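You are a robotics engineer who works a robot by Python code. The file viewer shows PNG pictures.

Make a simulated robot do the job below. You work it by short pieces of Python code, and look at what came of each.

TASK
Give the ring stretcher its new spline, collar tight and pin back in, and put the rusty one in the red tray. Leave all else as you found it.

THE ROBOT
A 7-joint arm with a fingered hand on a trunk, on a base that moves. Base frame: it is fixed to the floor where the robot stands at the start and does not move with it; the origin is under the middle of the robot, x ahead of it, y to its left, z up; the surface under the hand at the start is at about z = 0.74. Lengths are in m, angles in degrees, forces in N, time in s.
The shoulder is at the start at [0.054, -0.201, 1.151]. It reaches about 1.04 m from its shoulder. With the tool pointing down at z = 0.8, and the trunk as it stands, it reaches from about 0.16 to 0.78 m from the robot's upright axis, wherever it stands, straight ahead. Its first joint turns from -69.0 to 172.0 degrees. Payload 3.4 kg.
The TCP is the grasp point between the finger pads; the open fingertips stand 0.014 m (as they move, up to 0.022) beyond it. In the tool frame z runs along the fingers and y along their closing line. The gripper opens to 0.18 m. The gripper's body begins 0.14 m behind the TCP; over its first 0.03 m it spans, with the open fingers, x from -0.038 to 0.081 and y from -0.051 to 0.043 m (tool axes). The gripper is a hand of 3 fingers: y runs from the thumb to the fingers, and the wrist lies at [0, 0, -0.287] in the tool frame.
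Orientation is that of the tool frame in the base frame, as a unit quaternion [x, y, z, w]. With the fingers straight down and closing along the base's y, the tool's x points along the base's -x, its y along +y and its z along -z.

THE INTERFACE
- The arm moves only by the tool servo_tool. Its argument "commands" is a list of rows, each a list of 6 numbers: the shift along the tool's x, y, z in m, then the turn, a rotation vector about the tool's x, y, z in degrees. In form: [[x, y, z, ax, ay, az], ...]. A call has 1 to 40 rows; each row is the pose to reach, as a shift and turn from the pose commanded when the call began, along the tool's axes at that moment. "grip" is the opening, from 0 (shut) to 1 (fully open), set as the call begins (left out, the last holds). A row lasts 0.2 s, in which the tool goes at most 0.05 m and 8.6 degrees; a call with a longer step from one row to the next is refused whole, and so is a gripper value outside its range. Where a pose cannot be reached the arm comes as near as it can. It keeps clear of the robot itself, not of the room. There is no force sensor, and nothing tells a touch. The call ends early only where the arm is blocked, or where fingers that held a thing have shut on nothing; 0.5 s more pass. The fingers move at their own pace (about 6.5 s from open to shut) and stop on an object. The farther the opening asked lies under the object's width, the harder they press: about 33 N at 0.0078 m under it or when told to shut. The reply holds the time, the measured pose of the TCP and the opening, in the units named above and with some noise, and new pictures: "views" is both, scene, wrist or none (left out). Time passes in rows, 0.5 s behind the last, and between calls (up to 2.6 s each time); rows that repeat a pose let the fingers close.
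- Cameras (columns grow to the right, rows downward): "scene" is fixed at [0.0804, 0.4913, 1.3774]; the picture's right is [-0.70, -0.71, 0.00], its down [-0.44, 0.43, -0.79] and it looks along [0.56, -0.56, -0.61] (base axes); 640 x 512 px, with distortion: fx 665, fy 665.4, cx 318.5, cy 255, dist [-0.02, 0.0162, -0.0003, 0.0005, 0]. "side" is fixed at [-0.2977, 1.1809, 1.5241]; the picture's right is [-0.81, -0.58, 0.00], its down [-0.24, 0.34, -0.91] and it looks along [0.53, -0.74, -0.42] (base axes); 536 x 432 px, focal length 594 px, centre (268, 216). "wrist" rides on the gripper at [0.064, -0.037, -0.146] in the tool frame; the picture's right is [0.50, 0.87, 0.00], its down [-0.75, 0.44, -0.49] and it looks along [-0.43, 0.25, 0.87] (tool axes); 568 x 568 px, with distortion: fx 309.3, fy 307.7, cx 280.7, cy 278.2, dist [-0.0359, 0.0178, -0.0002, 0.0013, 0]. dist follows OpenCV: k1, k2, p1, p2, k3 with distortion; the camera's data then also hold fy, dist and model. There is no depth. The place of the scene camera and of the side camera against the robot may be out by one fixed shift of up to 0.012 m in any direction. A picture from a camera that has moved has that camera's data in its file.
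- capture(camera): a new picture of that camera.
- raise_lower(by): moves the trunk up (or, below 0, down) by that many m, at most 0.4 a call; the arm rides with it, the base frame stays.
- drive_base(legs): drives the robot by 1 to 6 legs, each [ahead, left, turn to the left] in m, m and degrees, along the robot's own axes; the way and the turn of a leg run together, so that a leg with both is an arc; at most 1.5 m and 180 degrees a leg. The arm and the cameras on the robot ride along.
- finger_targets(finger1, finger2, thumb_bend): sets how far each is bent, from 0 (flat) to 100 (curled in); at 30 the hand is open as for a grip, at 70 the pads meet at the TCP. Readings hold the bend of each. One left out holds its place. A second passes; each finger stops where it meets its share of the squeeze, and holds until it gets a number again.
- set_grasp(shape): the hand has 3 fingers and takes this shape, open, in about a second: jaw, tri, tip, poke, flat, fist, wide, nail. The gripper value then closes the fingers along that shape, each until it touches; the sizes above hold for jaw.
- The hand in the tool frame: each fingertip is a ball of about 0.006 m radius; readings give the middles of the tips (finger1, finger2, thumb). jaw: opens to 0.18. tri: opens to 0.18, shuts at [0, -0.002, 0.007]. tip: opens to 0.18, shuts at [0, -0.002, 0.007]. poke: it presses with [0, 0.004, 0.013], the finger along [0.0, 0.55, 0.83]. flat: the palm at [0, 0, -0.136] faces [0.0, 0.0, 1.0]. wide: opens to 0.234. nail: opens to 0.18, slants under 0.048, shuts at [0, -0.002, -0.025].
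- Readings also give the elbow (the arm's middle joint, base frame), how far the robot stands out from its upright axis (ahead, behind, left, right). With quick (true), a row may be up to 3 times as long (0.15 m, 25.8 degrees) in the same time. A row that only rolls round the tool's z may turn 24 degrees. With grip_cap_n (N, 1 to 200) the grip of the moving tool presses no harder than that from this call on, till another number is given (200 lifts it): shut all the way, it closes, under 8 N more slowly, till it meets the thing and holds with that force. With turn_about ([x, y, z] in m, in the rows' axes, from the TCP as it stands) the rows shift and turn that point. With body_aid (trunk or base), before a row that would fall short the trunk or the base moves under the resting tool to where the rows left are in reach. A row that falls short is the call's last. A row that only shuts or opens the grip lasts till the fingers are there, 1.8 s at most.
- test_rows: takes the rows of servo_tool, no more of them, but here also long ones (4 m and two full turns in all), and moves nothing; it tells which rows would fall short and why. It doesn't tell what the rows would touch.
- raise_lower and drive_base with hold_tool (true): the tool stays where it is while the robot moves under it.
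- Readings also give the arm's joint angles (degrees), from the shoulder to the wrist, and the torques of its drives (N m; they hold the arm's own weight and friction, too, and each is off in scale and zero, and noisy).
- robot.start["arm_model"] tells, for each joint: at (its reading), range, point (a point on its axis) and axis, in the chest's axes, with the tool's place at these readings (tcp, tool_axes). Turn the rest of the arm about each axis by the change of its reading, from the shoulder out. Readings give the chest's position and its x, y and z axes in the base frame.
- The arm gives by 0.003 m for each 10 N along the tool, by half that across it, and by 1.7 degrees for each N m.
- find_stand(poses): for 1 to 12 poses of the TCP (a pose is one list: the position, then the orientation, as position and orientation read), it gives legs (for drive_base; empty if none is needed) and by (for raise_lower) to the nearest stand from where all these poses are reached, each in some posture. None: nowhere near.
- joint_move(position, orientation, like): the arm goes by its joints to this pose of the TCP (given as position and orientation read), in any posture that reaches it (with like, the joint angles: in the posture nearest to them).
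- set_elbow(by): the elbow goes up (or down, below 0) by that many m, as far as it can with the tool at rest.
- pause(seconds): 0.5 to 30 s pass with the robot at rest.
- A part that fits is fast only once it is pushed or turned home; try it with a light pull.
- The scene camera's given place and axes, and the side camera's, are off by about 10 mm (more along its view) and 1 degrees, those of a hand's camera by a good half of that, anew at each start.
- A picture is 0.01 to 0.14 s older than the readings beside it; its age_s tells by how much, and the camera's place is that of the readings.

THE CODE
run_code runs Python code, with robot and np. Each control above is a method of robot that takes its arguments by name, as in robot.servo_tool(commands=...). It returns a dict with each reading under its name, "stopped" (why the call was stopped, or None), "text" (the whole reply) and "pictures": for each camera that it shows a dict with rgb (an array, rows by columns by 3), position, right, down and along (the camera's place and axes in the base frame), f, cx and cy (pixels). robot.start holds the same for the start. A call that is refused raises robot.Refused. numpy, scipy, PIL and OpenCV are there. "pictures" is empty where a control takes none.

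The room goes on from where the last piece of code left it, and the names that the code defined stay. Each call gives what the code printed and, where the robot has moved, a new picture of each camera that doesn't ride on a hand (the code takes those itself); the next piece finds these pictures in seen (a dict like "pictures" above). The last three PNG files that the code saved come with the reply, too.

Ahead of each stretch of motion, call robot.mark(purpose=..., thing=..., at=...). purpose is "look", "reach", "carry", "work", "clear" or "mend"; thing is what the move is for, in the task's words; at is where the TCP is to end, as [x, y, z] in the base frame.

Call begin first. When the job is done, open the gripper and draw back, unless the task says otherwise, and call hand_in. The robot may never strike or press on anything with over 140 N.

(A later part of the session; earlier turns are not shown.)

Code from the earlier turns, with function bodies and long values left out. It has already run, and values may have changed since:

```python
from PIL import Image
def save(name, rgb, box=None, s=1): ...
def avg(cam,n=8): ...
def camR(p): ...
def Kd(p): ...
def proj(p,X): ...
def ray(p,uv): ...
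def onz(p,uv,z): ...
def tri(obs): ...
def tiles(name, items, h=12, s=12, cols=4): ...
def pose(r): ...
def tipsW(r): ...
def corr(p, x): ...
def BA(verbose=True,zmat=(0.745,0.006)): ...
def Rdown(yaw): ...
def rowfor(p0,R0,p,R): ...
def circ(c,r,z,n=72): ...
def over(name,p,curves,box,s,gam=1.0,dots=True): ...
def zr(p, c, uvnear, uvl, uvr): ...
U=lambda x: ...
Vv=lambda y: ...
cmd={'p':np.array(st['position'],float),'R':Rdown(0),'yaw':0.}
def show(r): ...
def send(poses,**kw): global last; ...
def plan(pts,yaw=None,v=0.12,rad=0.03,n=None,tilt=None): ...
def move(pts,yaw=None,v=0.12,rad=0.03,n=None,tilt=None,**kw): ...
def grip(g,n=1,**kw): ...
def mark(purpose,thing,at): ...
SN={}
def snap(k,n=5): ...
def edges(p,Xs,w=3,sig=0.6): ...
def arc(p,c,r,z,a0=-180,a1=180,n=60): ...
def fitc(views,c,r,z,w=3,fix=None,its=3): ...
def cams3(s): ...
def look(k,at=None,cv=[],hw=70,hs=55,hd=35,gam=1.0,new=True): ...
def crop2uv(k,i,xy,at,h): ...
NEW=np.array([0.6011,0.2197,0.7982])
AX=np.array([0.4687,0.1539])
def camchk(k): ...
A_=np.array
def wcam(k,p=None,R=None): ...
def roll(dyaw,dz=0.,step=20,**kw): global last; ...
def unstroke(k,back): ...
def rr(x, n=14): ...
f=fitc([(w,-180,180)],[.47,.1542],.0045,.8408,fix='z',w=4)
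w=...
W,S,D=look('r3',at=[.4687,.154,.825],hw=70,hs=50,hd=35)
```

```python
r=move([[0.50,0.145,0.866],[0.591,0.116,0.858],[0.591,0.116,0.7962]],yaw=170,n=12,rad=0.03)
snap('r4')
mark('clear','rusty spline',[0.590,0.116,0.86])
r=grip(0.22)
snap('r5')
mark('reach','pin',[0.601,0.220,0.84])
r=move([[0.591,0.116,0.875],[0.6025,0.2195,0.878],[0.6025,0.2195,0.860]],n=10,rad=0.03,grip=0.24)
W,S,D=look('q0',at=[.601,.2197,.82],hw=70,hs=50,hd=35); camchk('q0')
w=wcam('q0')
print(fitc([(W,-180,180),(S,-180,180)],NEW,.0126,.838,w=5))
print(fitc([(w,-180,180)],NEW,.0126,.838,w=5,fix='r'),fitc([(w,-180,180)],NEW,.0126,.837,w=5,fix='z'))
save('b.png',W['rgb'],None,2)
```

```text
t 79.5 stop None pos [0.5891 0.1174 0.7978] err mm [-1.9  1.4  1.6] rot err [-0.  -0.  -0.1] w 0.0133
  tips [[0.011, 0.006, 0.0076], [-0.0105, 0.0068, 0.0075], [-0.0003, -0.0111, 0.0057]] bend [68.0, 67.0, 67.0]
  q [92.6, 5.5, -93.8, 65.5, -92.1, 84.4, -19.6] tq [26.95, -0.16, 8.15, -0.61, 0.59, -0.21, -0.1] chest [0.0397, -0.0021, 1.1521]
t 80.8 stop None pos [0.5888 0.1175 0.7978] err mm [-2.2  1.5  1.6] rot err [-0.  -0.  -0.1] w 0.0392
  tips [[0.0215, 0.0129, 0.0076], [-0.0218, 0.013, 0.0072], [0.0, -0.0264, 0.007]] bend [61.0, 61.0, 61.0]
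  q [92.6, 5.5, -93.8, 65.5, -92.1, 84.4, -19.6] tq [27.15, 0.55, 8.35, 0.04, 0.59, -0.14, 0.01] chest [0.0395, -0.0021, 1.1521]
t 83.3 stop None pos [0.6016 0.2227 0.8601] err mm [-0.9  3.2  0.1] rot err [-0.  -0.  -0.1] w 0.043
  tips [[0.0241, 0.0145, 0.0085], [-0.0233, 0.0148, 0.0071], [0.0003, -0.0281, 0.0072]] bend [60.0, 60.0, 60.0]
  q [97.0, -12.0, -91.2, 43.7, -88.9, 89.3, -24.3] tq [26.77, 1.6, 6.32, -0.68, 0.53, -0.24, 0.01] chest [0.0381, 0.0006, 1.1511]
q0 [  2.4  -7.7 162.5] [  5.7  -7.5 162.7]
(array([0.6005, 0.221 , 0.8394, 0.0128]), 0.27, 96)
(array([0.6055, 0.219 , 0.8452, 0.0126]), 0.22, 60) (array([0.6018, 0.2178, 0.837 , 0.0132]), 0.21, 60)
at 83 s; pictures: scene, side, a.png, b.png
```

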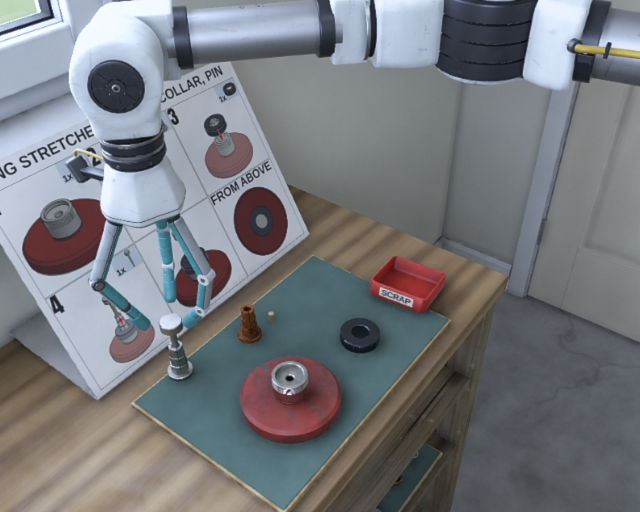

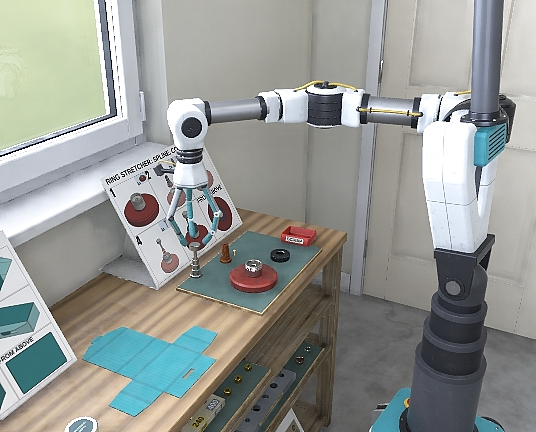

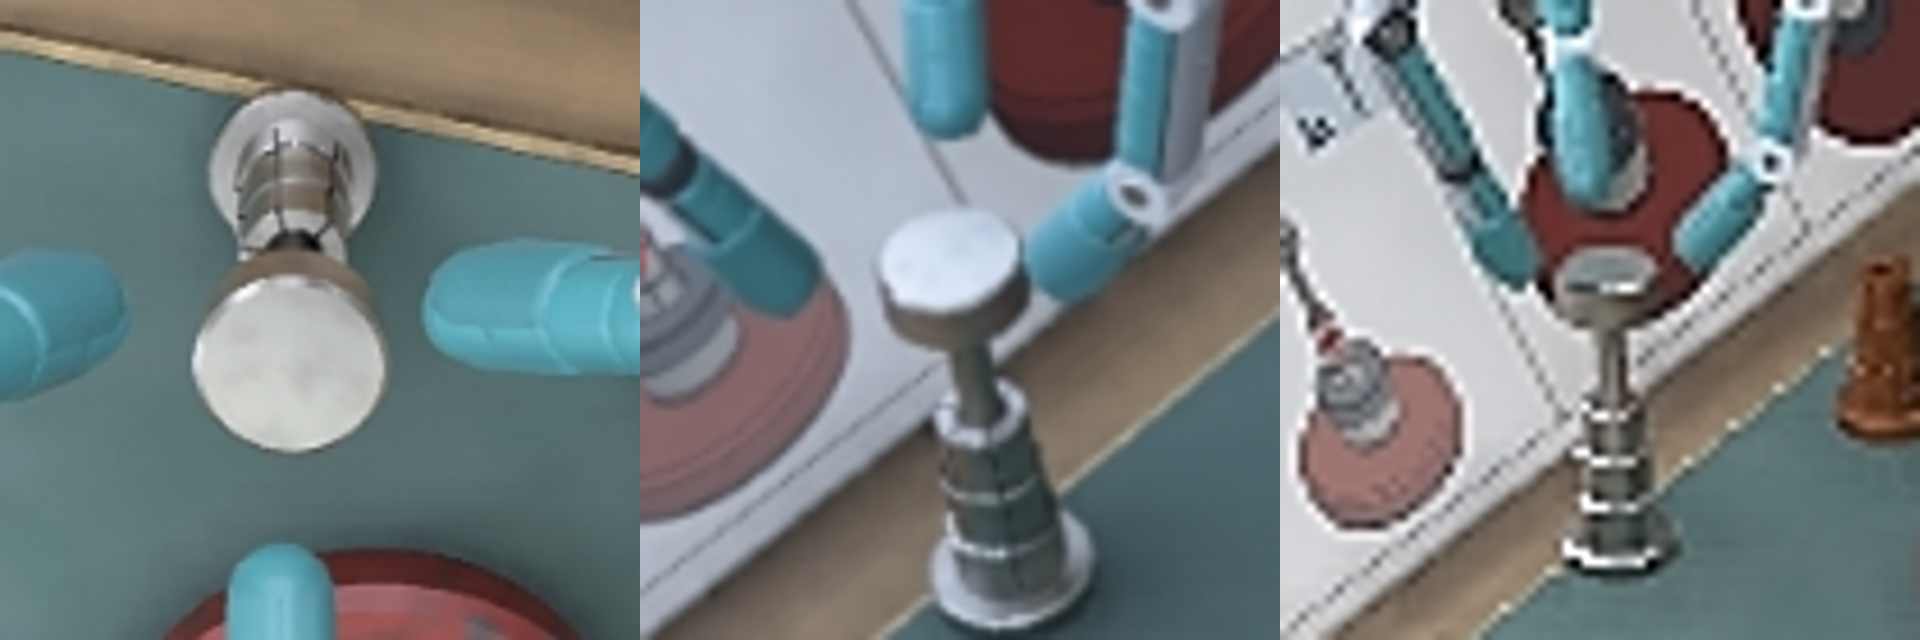

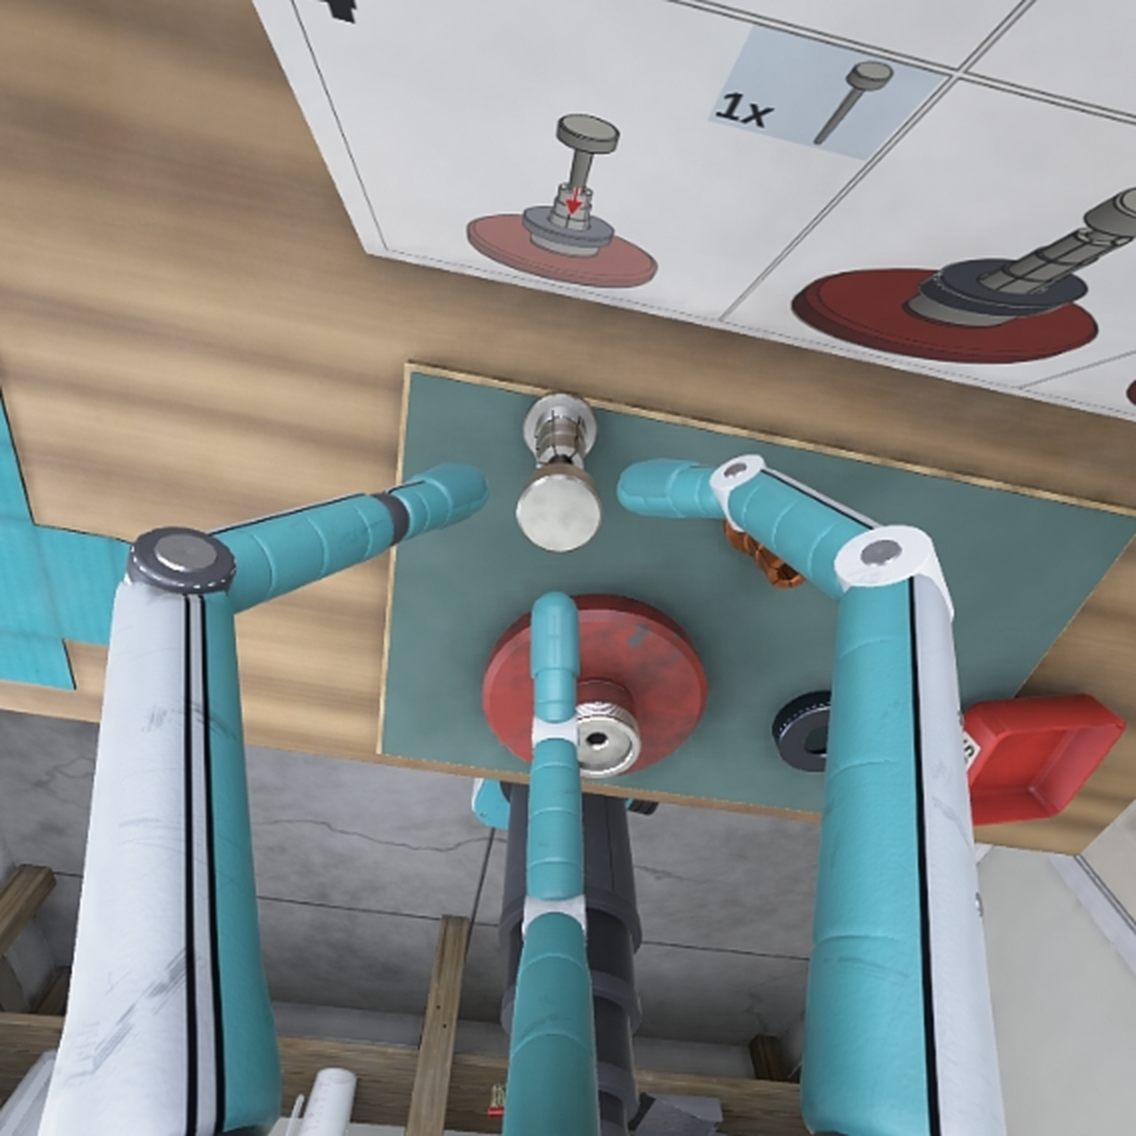

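```python
print('flange',fitc([(w,-130,130)],NEW,.0158,.753,w=5,fix='z'))
r=move([[0.6022,0.2186,0.85],[0.6022,0.2186,0.8385]],n=4,grip=0.2)
W,S,D=look('q1',at=[.601,.2197,.82],hw=70,hs=50,hd=35); camchk('q1'); Image.open('a.png').save('b.png')
w=wcam('q1'); f=fitc([(w,-180,180)],[.6018,.2178],.0132,.837,w=5,fix='z'); print(f)
if np.linalg.norm(f[0][:2]-cmd['p'][:2]-[-.0004,-.001])<0.0015:
    r=grip(0.0,grip_cap_n=12)
    W,S,D=look('q2',at=[.601,.2197,.82],hw=70,hs=50,hd=35)
    print(fitc([(wcam('q2'),-180,180)],[.6018,.2178],.0132,.837,w=5,fix='z'))
```

```text
flange (array([0.6023, 0.2175, 0.753 , 0.0157]), 0.1, 58)
t 84.7 stop None pos [0.6012 0.2208 0.84  ] err mm [-1.   2.2  1.5] rot err [-0.01 -0.11 -0.1 ] w 0.0348
  tips [[0.0209, 0.0124, 0.0069], [-0.021, 0.0121, 0.0068], [0.0, -0.0236, 0.0079]] bend [62.0, 62.0, 62.0]
  q [95.4, -11.8, -92.0, 43.8, -89.7, 87.8, -24.3] tq [26.82, 1.23, 6.83, -0.25, 0.56, -0.27, 0.04] chest [0.0381, 0.0004, 1.1511]
q1 [  0.3  -6.4 162.2] [  2.7  -7.3 163.4]
(array([0.601 , 0.2185, 0.837 , 0.0132]), 0.29, 56)
t 86.1 stop None pos [0.6012 0.2207 0.8396] err mm [-1.   2.1  1.1] rot err [-0.  -0.  -0.1] w 0.0225
  tips [[0.0156, 0.0092, 0.0069], [-0.0163, 0.0084, 0.0067], [0.0009, -0.0143, 0.0063]] bend [65.0, 65.0, 65.0]
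  q [95.4, -11.8, -92.0, 43.8, -89.7, 87.7, -24.3] tq [27.5, 0.97, 7.25, -0.09, 0.7, -0.16, -0.05] chest [0.0382, 0.0005, 1.1511]
(array([0.6004, 0.2168, 0.837 , 0.0131]), 0.2, 55)
at 86 s; pictures: scene, side, b.png, a.png
```

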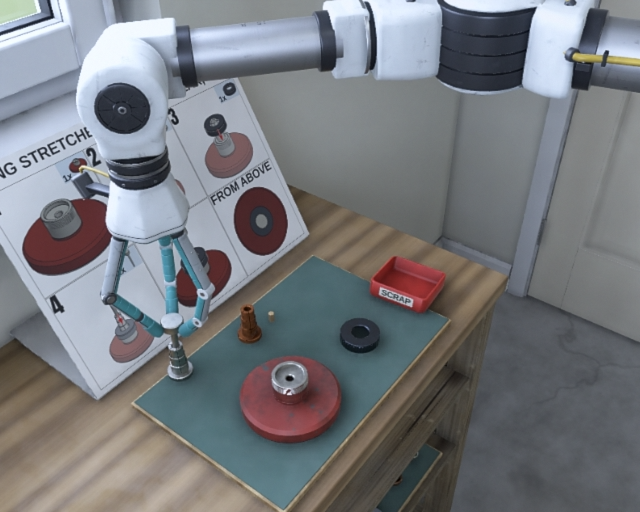

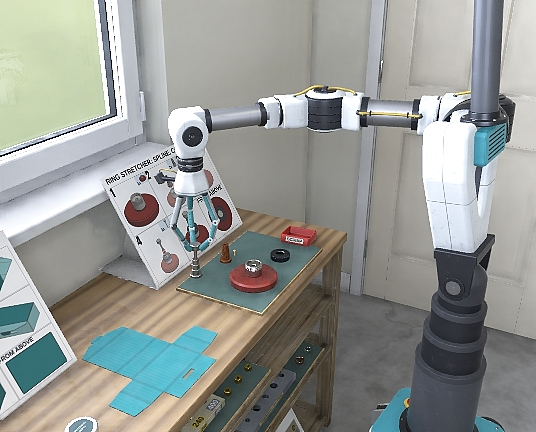

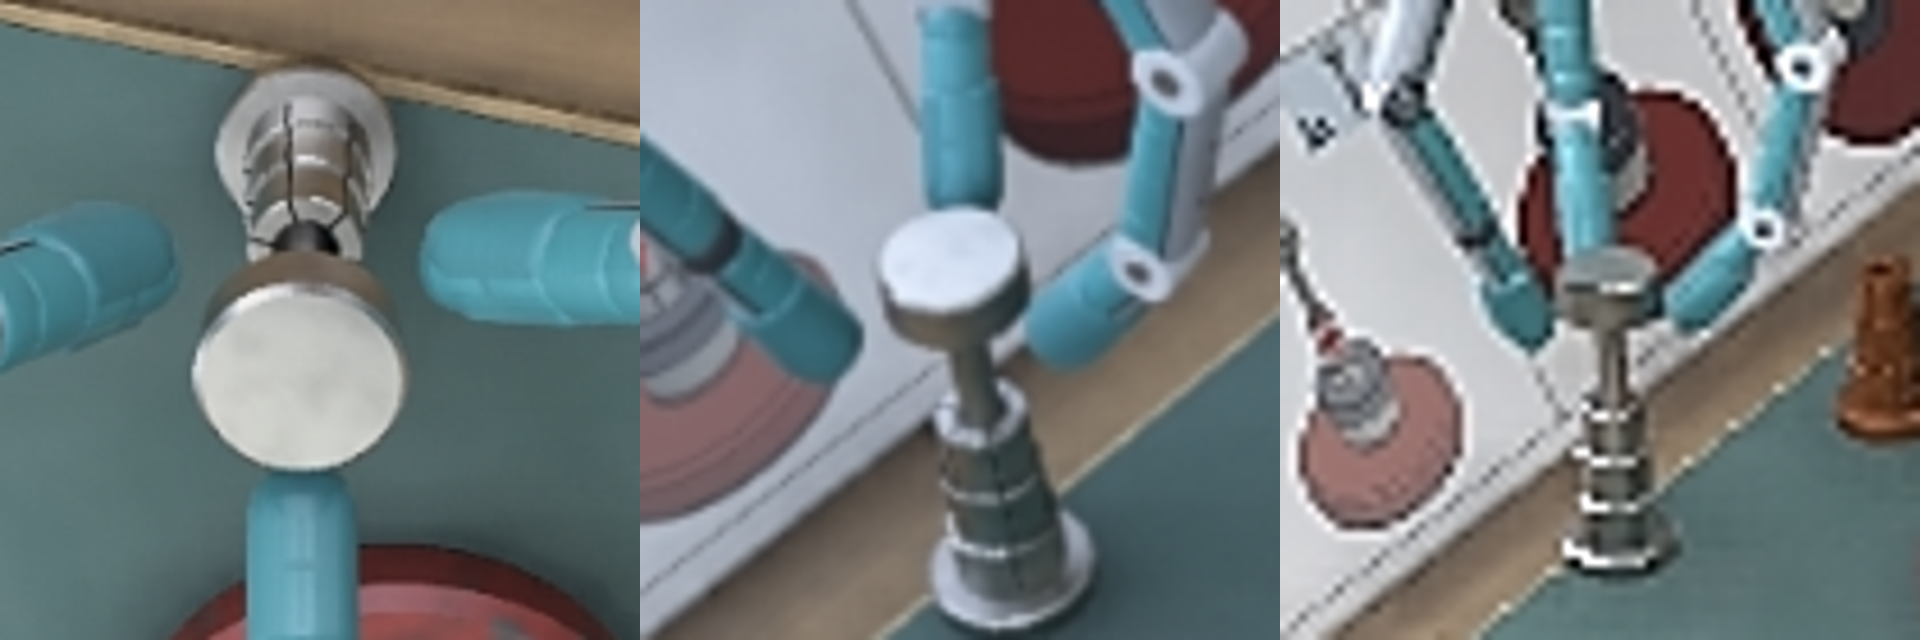

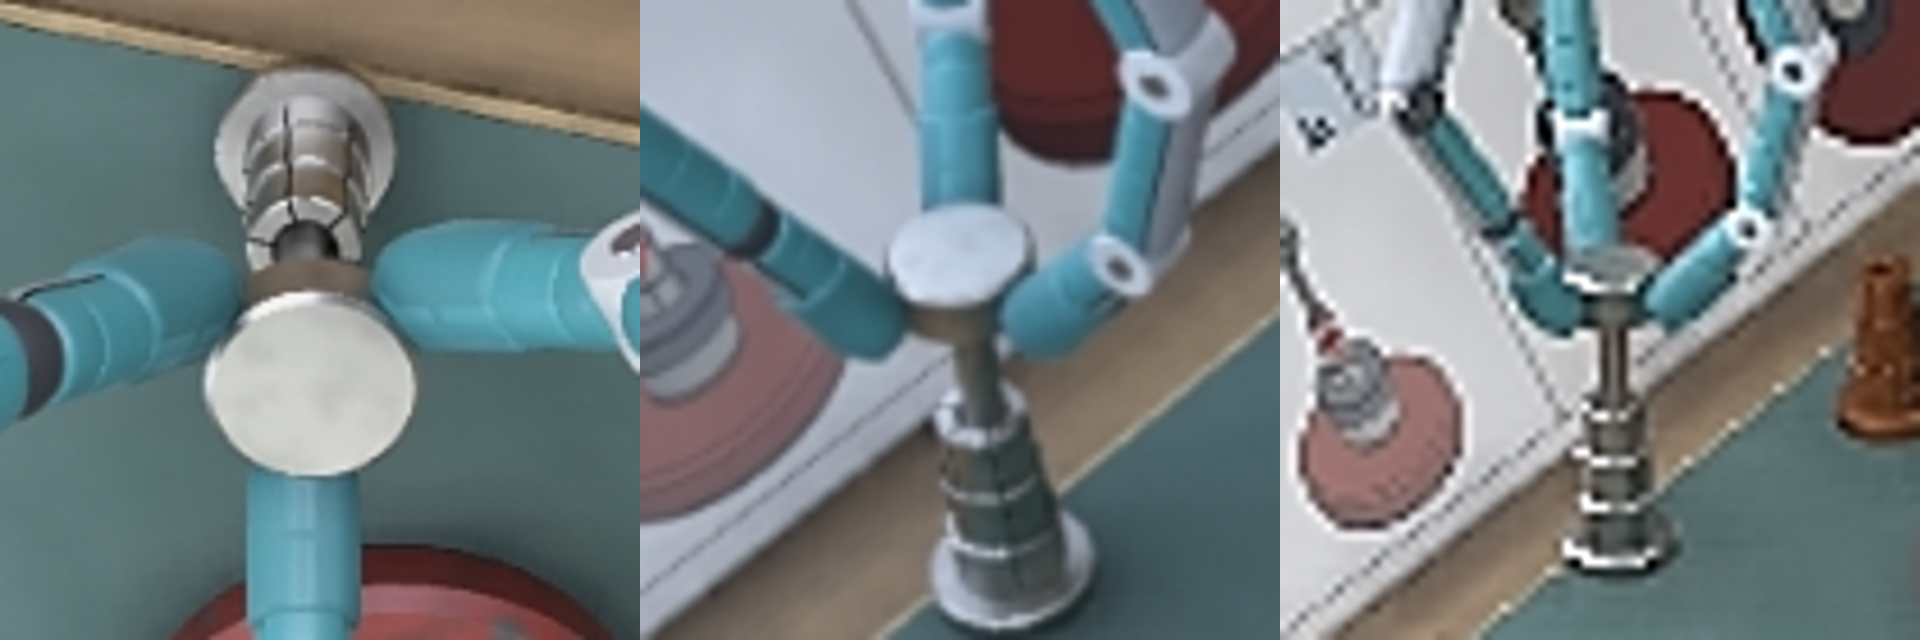

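```python
mark('carry','pin',[0.590,0.117,0.84])
r=move([[0.6028,0.2188,0.85],[0.6028,0.2188,0.906]],n=8)
W,S,D=look('q3',at=cmd['p']-[0,0,0.07],hw=65,hs=55,hd=42); camchk('q3')
tiles('b.png',[(p,proj(p,NEW+[0,0,.012])[0],'') for p in (W,S,D)],h=16,s=14,cols=3)
w5,s5,_=cams3(SN['r5'])
print('rusty',fitc([(w5,-180,180),(S,-180,180)],[.589,.1165],.0045,.798,w=3),fitc([(S,-180,180)],[.589,.1165],.0045,.7982,w=3,fix='z'),fitc([(wcam('r5'),-180,180)],[.589,.1165],.0045,.797,w=4,fix='z'))
```

```text
t 88.3 stop None pos [0.6025 0.2209 0.9059] err mm [-0.3  2.1 -0.1] rot err [-0.  -0.  -0.1] w 0.0225
  tips [[0.0156, 0.0092, 0.0069], [-0.0163, 0.0084, 0.0067], [0.0009, -0.0143, 0.0063]] bend [65.0, 65.0, 65.0]
  q [100.7, -12.1, -89.4, 43.1, -87.2, 92.6, -24.6] tq [27.81, 2.12, 6.96, -0.72, 0.71, -0.15, -0.12] chest [0.0382, 0.0005, 1.1511]
q3 [  2.1  -7.8 163.2] [  4.2  -7.4 163.3]
rusty (array([0.5887, 0.1175, 0.7982, 0.004 ]), 0.19, 93) (array([0.5886, 0.1173, 0.7982, 0.0042]), 0.11, 60) (array([0.5903, 0.1161, 0.797 , 0.0046]), 0.1, 60)
at 88 s; pictures: scene, side, a.png, b.png
```

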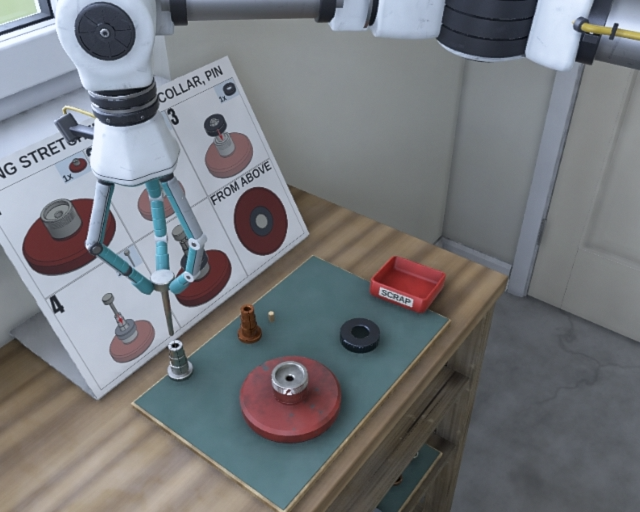

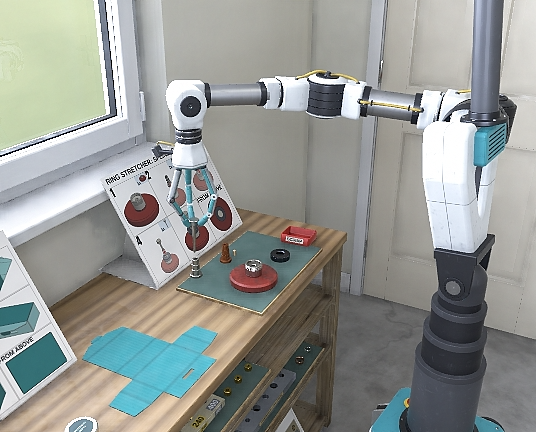

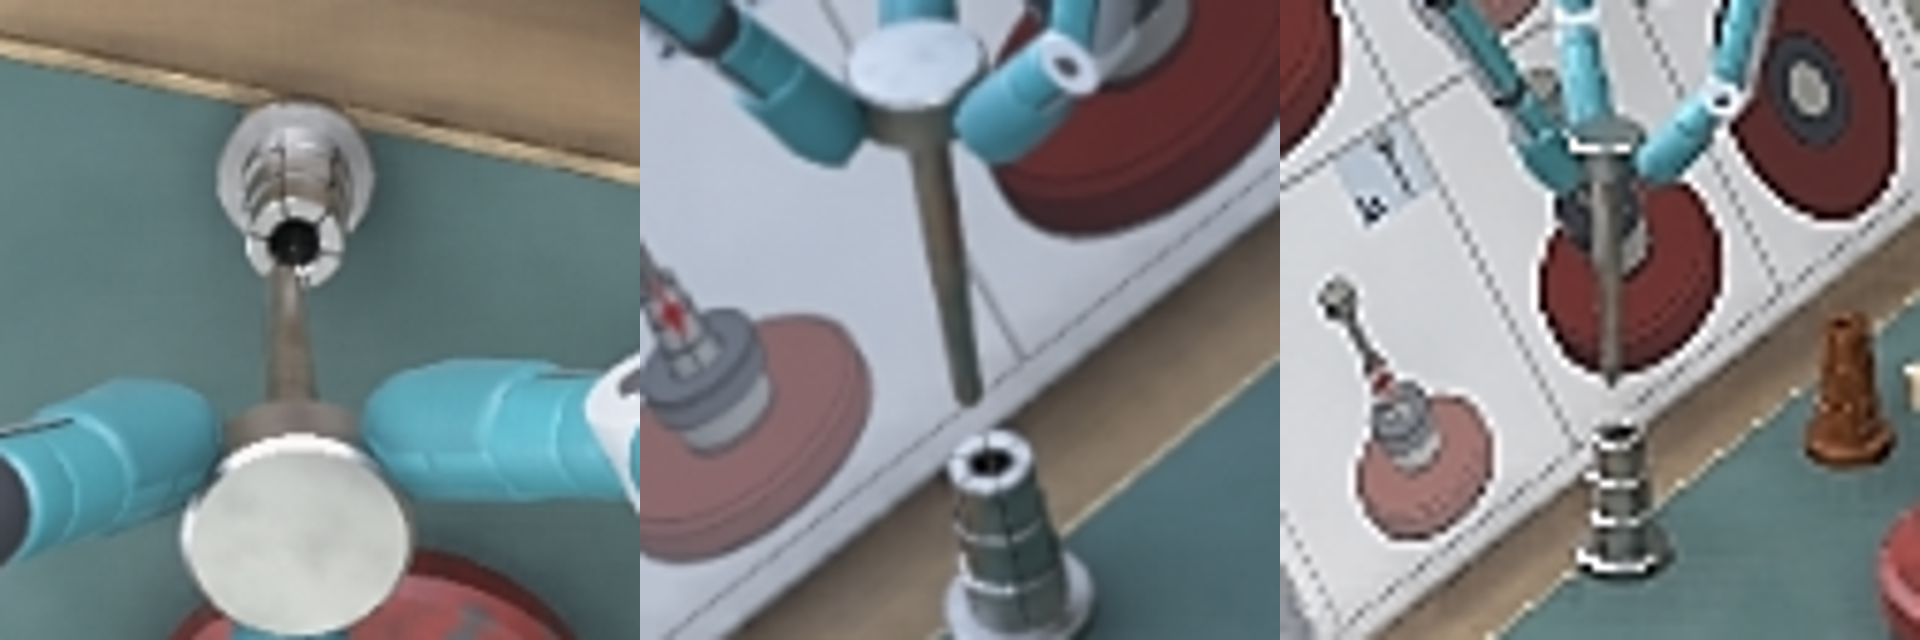

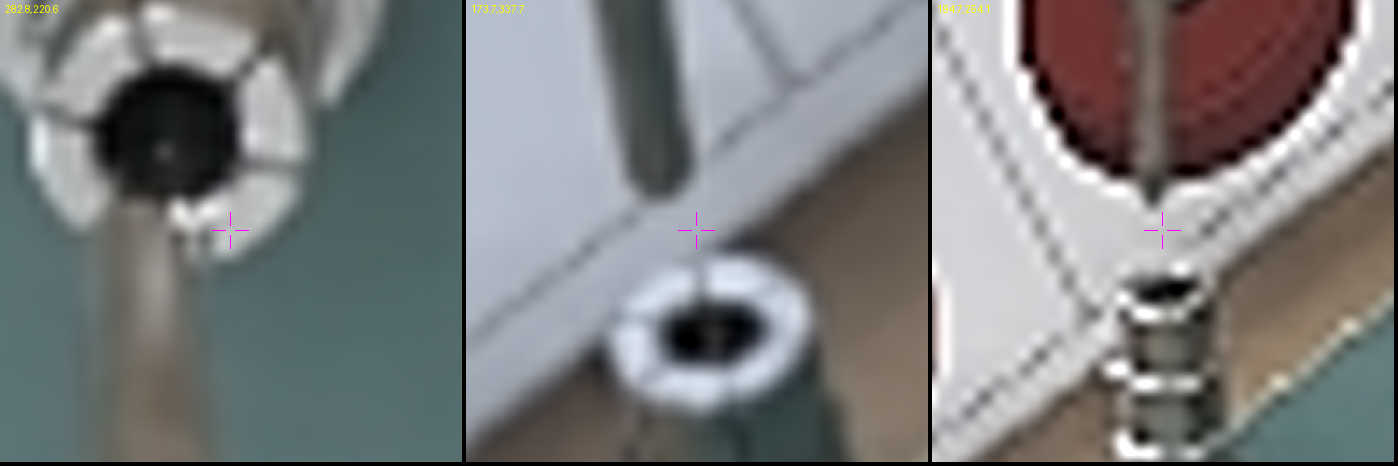

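```python
def anchor(w,Xr,uv):
    # shift the wrist camera sideways to the ray so that Xr shows at uv
    q=dict(w); v=ray(w,uv); d=np.array(Xr)-w['position']; q['position']=w['position']+(d-v*(d@v)); return q
NEW=onz(S,(174.8,344.9),0.7982); w=anchor(wcam('q3'),NEW,(278.2,213.7))
tip,e=tri([(w,A_([276.4,220.8])),(S,A_([171.1,333.3]))]); hd=fitc([(w,-180,180),(S,-180,180)],NEW,.013,.905,w=4)
print(NEW,tip,e,hd, w['position']-wcam('q3')['position'])
RUS=A_([.5887,.1174,.7982]); d=tip-hd[0][:3]; tl=np.degrees([-d[1]/.088,d[0]/.088]); print('tilt',tl)
off=cmd['p'][:2]-hd[0][:2]; tg=RUS[:2]+off+[0,0.0008]; print(tg)
assert abs(tl).max()<3
r=move([[tg[0],tg[1],0.906],[tg[0],tg[1],0.896]],tilt=list(tl),n=7,rad=0.01)
W,S,D=look('q4',at=cmd['p']-[0,0,0.07],hw=65,hs=55,hd=42); camchk('q4')
tiles('b.png',[(p,proj(p,RUS)[0],'') for p in (W,S,D)],h=16,s=14,cols=3)
```

```text
[0.60099611 0.22022725 0.7982    ] [0.60122242 0.22179261 0.81913978] [array([-0., -0.]), array([ 0., -0.])] (array([0.6008, 0.2195, 0.9073, 0.013 ]), 0.28, 113) [-0.00168021  0.00214585  0.00029005]
tilt [-1.49269357  0.27503392]
[0.5907 0.1175]
t 90.3 stop None pos [0.5887 0.1192 0.8975] err mm [-2.   1.7  1.5] rot err [ 0.03  0.08 -0.1 ] w 0.0225
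  tips [[0.0156, 0.0092, 0.0069], [-0.0155, 0.0097, 0.0066], [0.0009, -0.0143, 0.0063]] bend [65.0, 65.0, 66.0]
  q [100.2, 4.1, -89.9, 64.2, -87.5, 93.2, -19.7] tq [27.88, 0.97, 8.47, -0.9, 0.65, -0.2, 0.09] chest [0.0389, -0.0022, 1.1517]
q4 [  1.5  -6.4 163.4] [  3.8  -8.3 164.1]
at 90 s; pictures: scene, side, a.png, b.png
```

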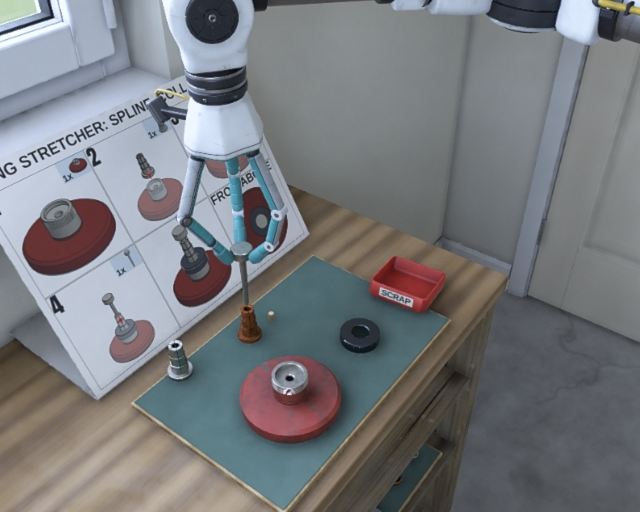

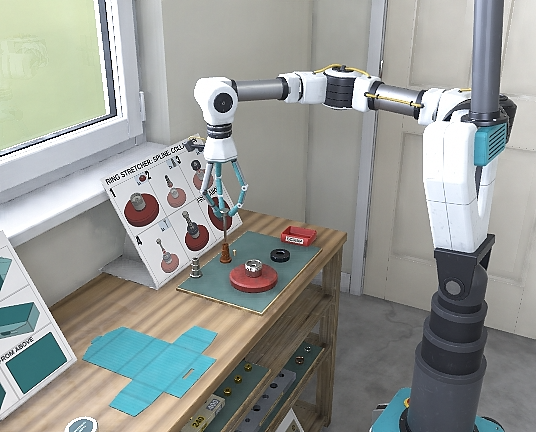

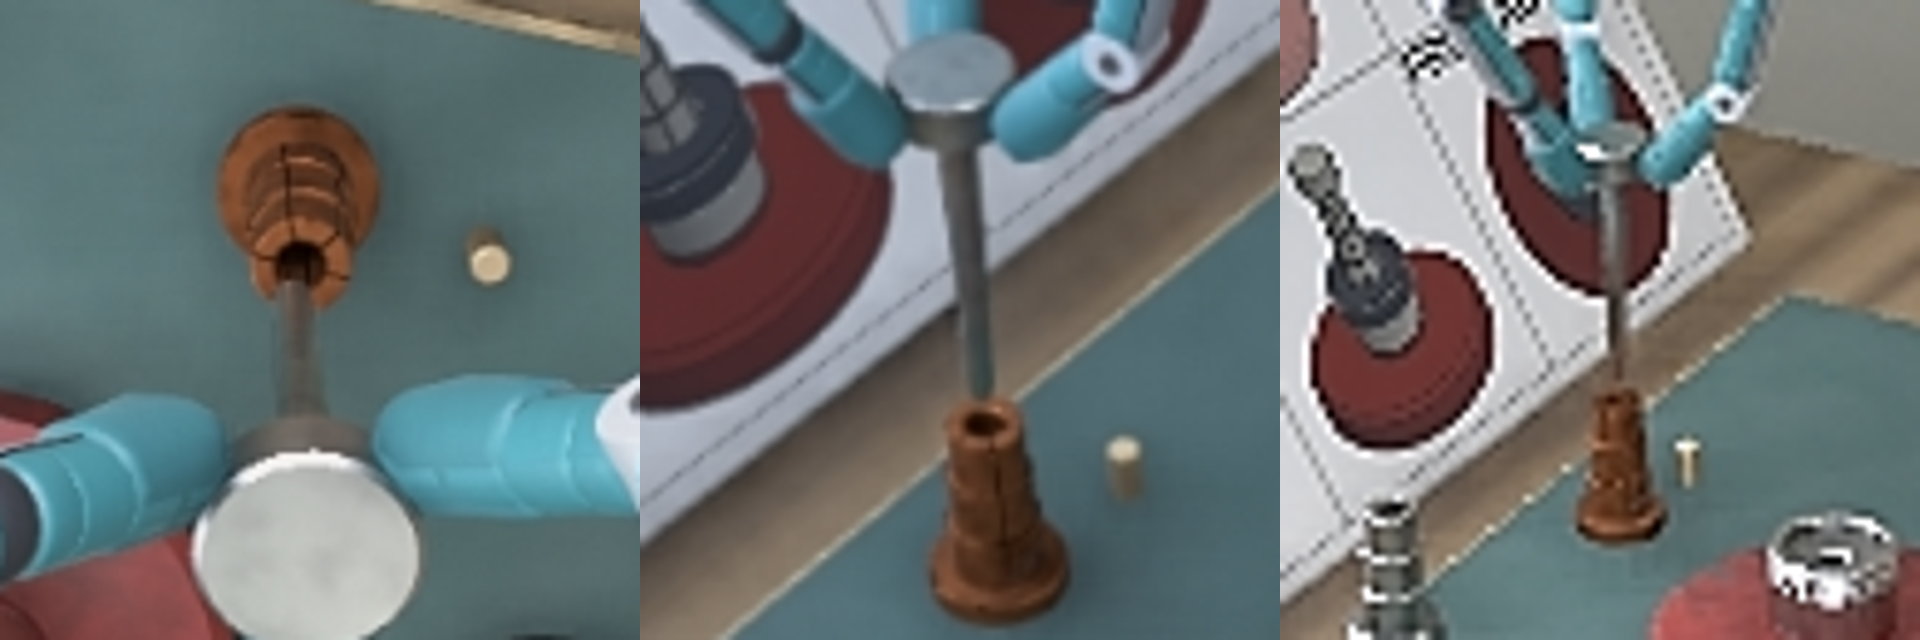

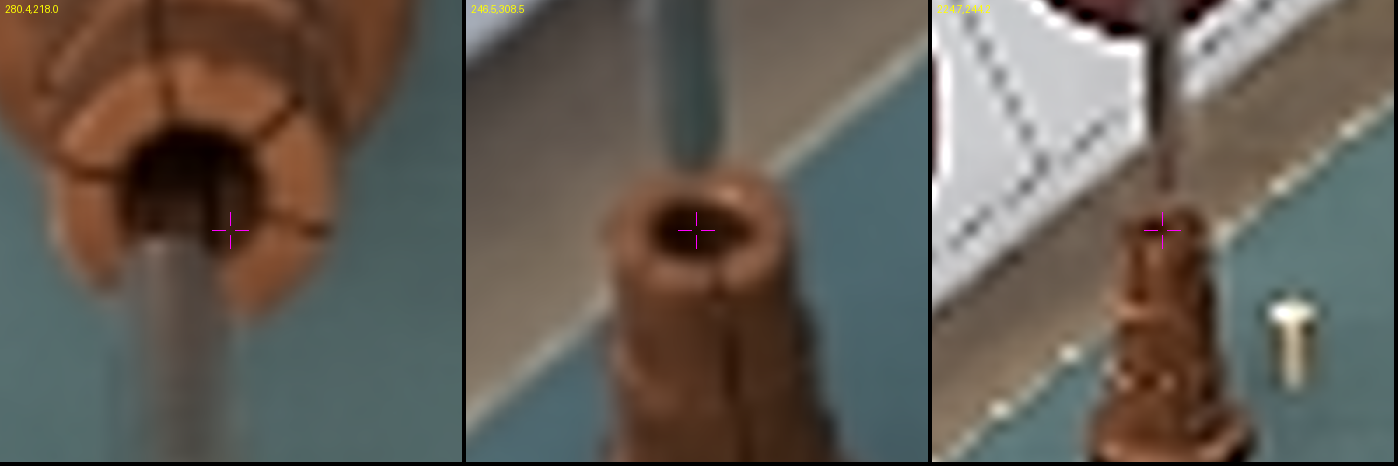

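```python
RUS=onz(S,(246.7,308.5),0.7982); w=anchor(wcam('q4'),RUS,(277.7,215.7))
tip,e=tri([(w,A_([276.5,220.8])),(S,A_([246.3,302.3]))]); hd=fitc([(w,-180,180),(S,-180,180)],RUS,.013,.897,w=4)
print(RUS,tip,e,hd); d=(RUS-tip)[:2]; print(d)
assert abs(d).max()<0.002
tg=cmd['p'][:2]+d
r=move([[tg[0],tg[1],0.889],[tg[0],tg[1],0.8385]],n=8,rad=0.003)
W,S,D=look('q5',at=cmd['p']-[0,0,0.04],hw=65,hs=55,hd=42)
print(fitc([(W,-180,180),(S,-180,180)],RUS,.013,.839,w=4))
```

```text
[0.58849661 0.11725834 0.7982    ] [0.58763903 0.11794341 0.80986734] [array([0.3, 0.3]), array([-0.2,  0.1])] (array([0.5878, 0.1181, 0.898 , 0.0131]), 0.2, 113)
[ 0.00085757 -0.00068507]
t 92.4 stop None pos [0.5908 0.1179 0.839 ] err mm [-0.8  1.1  0.5] rot err [ 0.02 -0.03 -0.1 ] w 0.0228
  tips [[0.0156, 0.0092, 0.0069], [-0.0155, 0.0097, 0.0066], [-0.0002, -0.0157, 0.0059]] bend [65.0, 65.0, 65.0]
  q [95.9, 4.2, -92.3, 64.3, -90.3, 89.0, -19.9] tq [27.62, 0.92, 8.2, -0.47, 0.55, -0.15, -0.02] chest [0.0388, -0.002, 1.1517]
(array([0.5902, 0.1175, 0.8392, 0.0126]), 0.21, 95)
at 92 s; pictures: scene, side, a.png
```

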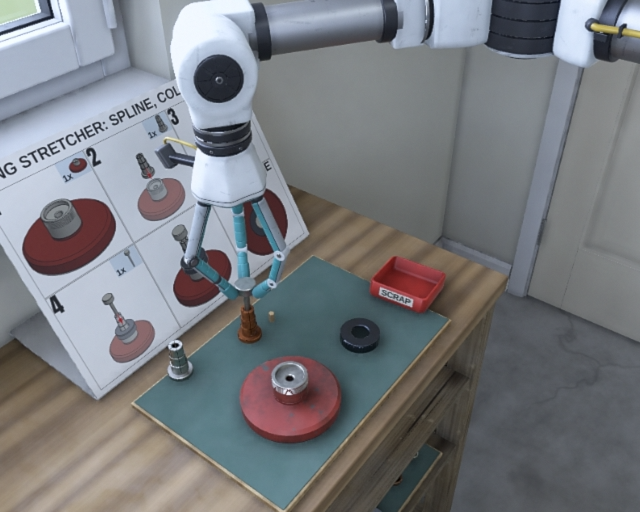

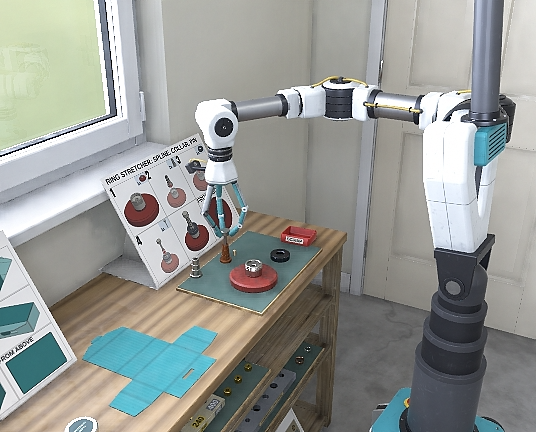

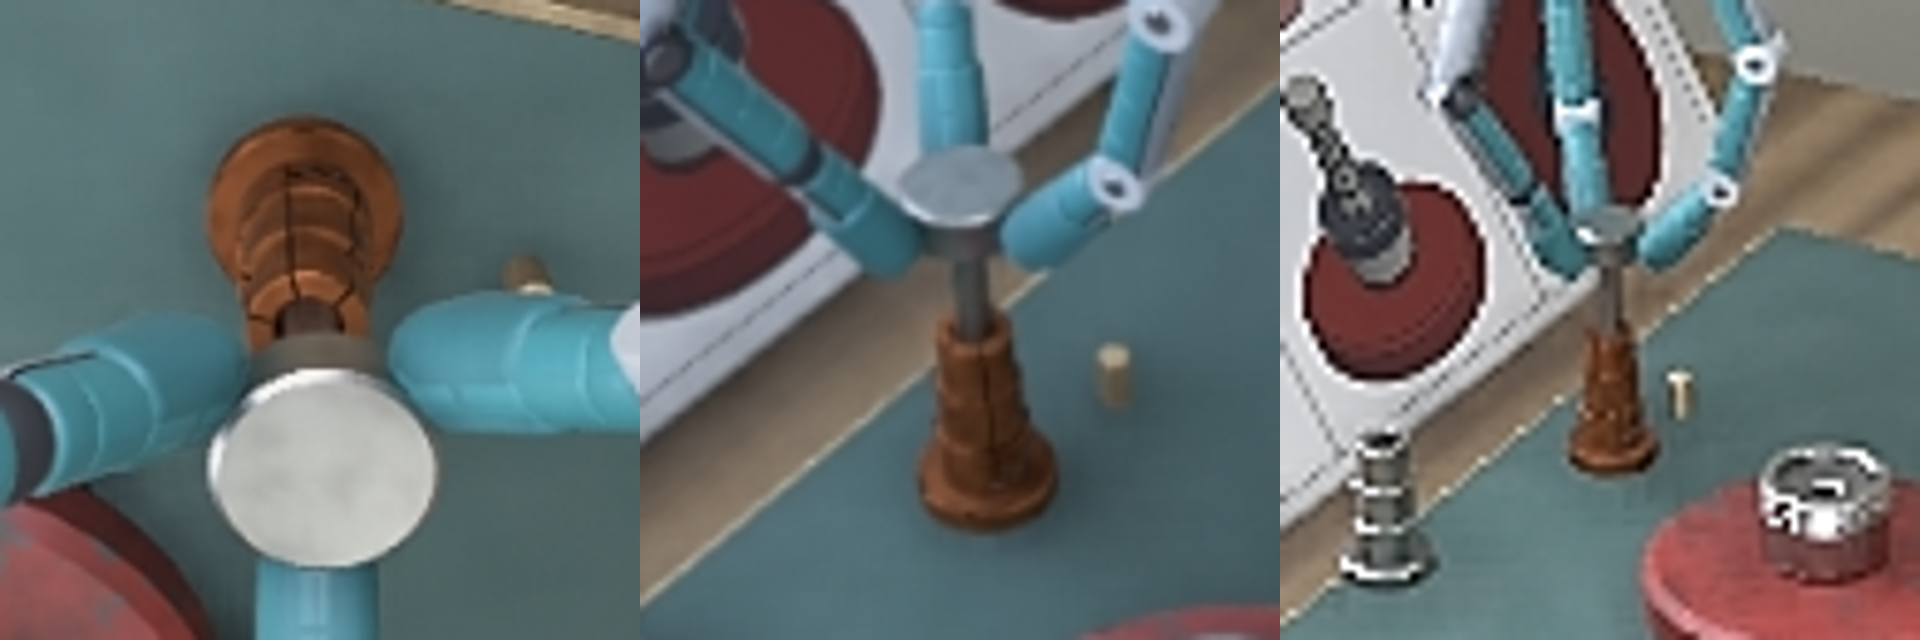

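```python
mark('clear','pin',[0.590,0.117,0.875])
r=grip(0.23)
mark('reach','new spline',[0.601,0.220,0.798])
r=move([[tg[0],tg[1],0.880],[0.6032,0.2192,0.872],[0.6032,0.2192,0.820]],tilt=[0,0],n=11,rad=0.03)
W,S,D=look('n0',at=NEW-[0,0,.015],hw=70,hs=50,hd=35); camchk('n0')
w=wcam('n0'); print(fitc([(w,-180,180)],[.6025,.2185],.0045,.797,fix='z',w=4),fitc([(w,-120,120)],[.6025,.2185],.0157,.7525,fix='z',w=4))
```

```text
t 93.7 stop None pos [0.591  0.1182 0.8387] err mm [-0.6  1.4  0.2] rot err [ 0.02 -0.03 -0.1 ] w 0.0396
  tips [[0.0233, 0.0146, 0.0081], [-0.0234, 0.0137, 0.0073], [0.0002, -0.0268, 0.0078]] bend [61.0, 61.0, 61.0]
  q [95.8, 4.2, -92.3, 64.2, -90.3, 89.0, -19.9] tq [27.41, 1.26, 8.73, -0.57, 0.62, -0.11, 0.06] chest [0.0388, -0.0021, 1.1517]
t 96.4 stop None pos [0.6017 0.2207 0.8201] err mm [-1.5  1.5  0.1] rot err [-0.09  0.24 -0.1 ] w 0.0399
  tips [[0.0233, 0.0146, 0.0081], [-0.0226, 0.0132, 0.0067], [0.0002, -0.0268, 0.0078]] bend [61.0, 61.0, 61.0]
  q [93.8, -12.4, -92.5, 42.3, -90.5, 86.8, -25.1] tq [26.02, 0.78, 6.43, -0.68, 0.65, -0.25, -0.02] chest [0.0382, -0.0002, 1.151]
n0 [  2.5  -7.  163.4] [  4.4  -7.8 163. ]
(array([0.6017, 0.2183, 0.797 , 0.0046]), 0.1, 60) (array([0.6013, 0.2181, 0.7525, 0.0158]), 0.1, 60)
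at 96 s; pictures: scene, side, a.png
```

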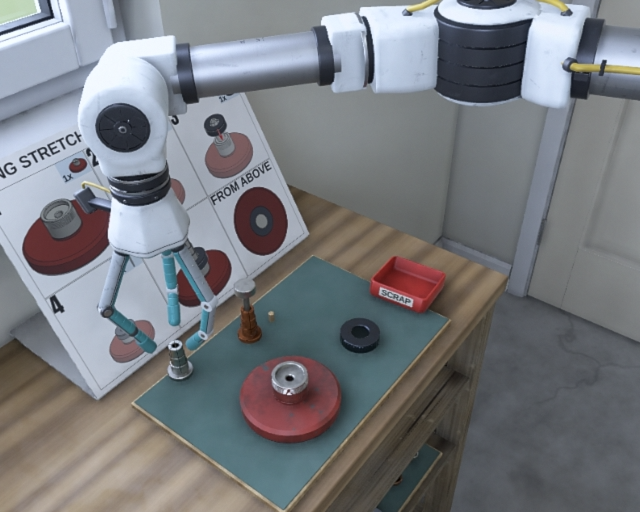

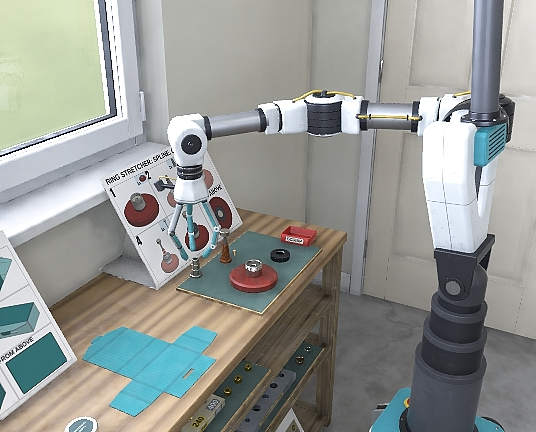

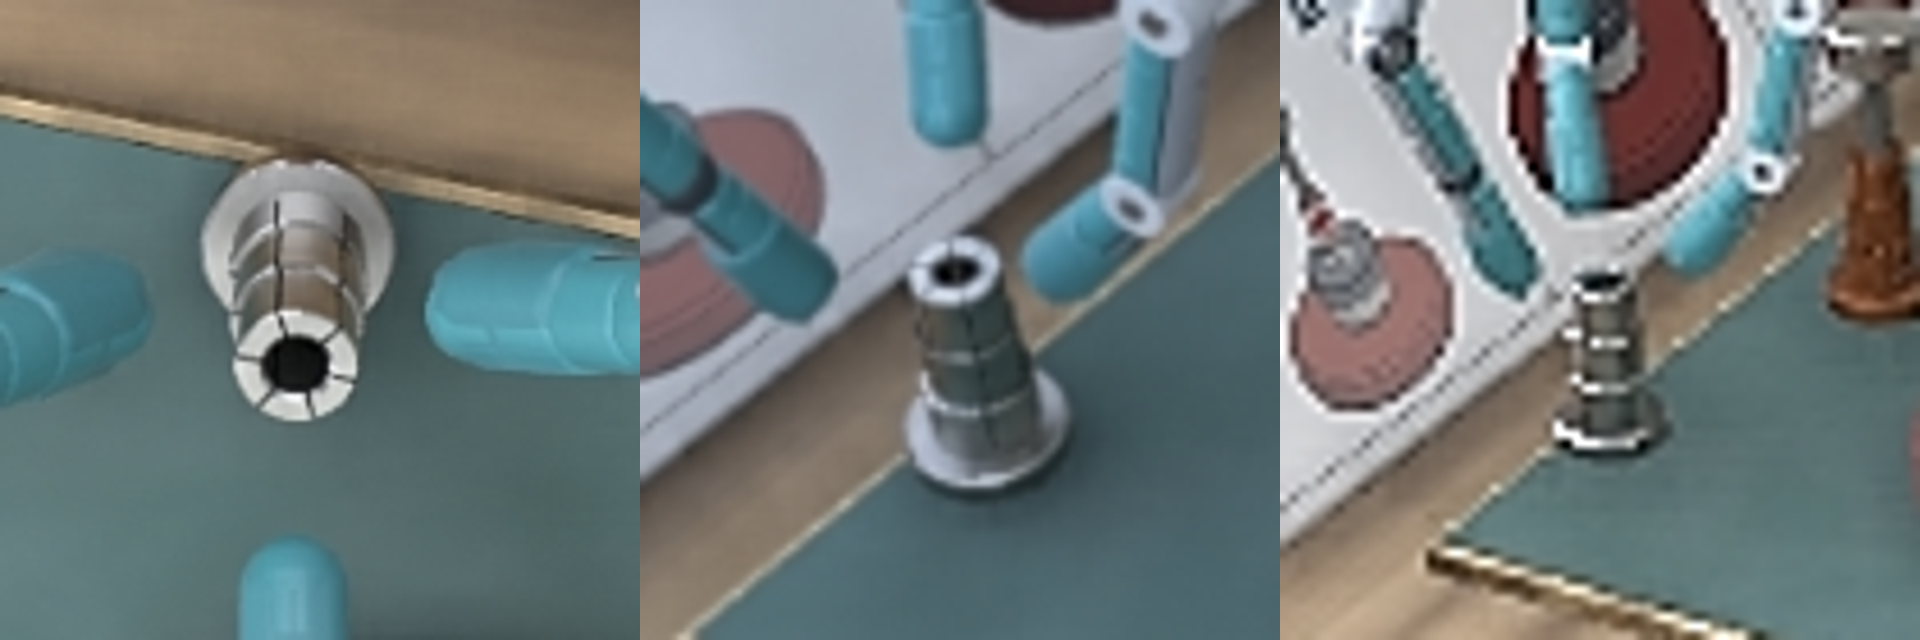

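```python
r=move([[0.6030,0.2193,0.7968]],n=4,grip=0.16)
W,S,D=look('n1',at=NEW-[0,0,.02],hw=70,hs=50,hd=35); Image.open('a.png').save('b.png')
w=wcam('n1'); f=fitc([(w,-180,180)],[.6017,.2183],.0045,.7976,fix='z',w=4); print(f)
if np.linalg.norm(f[0][:2]-cmd['p'][:2]-[-.0012,-.001])<0.0015:
    r=grip(0.0,grip_cap_n=15)
    W,S,D=look('n2',at=NEW-[0,0,.02],hw=70,hs=50,hd=35)
    w=wcam('n2'); print(fitc([(w,-180,180)],[.6017,.2183],.0045,.7976,fix='z',w=4))
```

```text
t 97.8 stop None pos [0.6028 0.2233 0.7983] err mm [-0.2  4.   1.5] rot err [-0.09  0.24 -0.1 ] w 0.0295
  tips [[0.0182, 0.0093, 0.0072], [-0.018, 0.0096, 0.0067], [0.0002, -0.0207, 0.0069]] bend [64.0, 64.0, 63.0]
  q [91.9, -12.8, -93.4, 41.4, -91.2, 85.1, -25.5] tq [27.08, 0.71, 6.27, -0.02, 0.6, -0.21, 0.01] chest [0.0381, -0.0002, 1.151]
(array([0.6017, 0.2175, 0.7976, 0.0046]), 0.18, 60)
t 99.3 stop None pos [0.6028 0.2229 0.7983] err mm [-0.2  3.6  1.5] rot err [-0.09  0.24 -0.1 ] w 0.0134
  tips [[0.0104, 0.0058, 0.0073], [-0.0122, 0.0067, 0.0077], [0.0004, -0.009, 0.0064]] bend [67.0, 67.0, 68.0]
  q [91.9, -12.8, -93.5, 41.5, -91.2, 85.1, -25.5] tq [27.45, -0.54, 6.49, -0.37, 0.77, -0.14, -0.04] chest [0.0382, -0.0002, 1.151]
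(array([0.6015, 0.217 , 0.7976, 0.0045]), 0.2, 59)
at 99 s; pictures: scene, side, b.png, a.png
```

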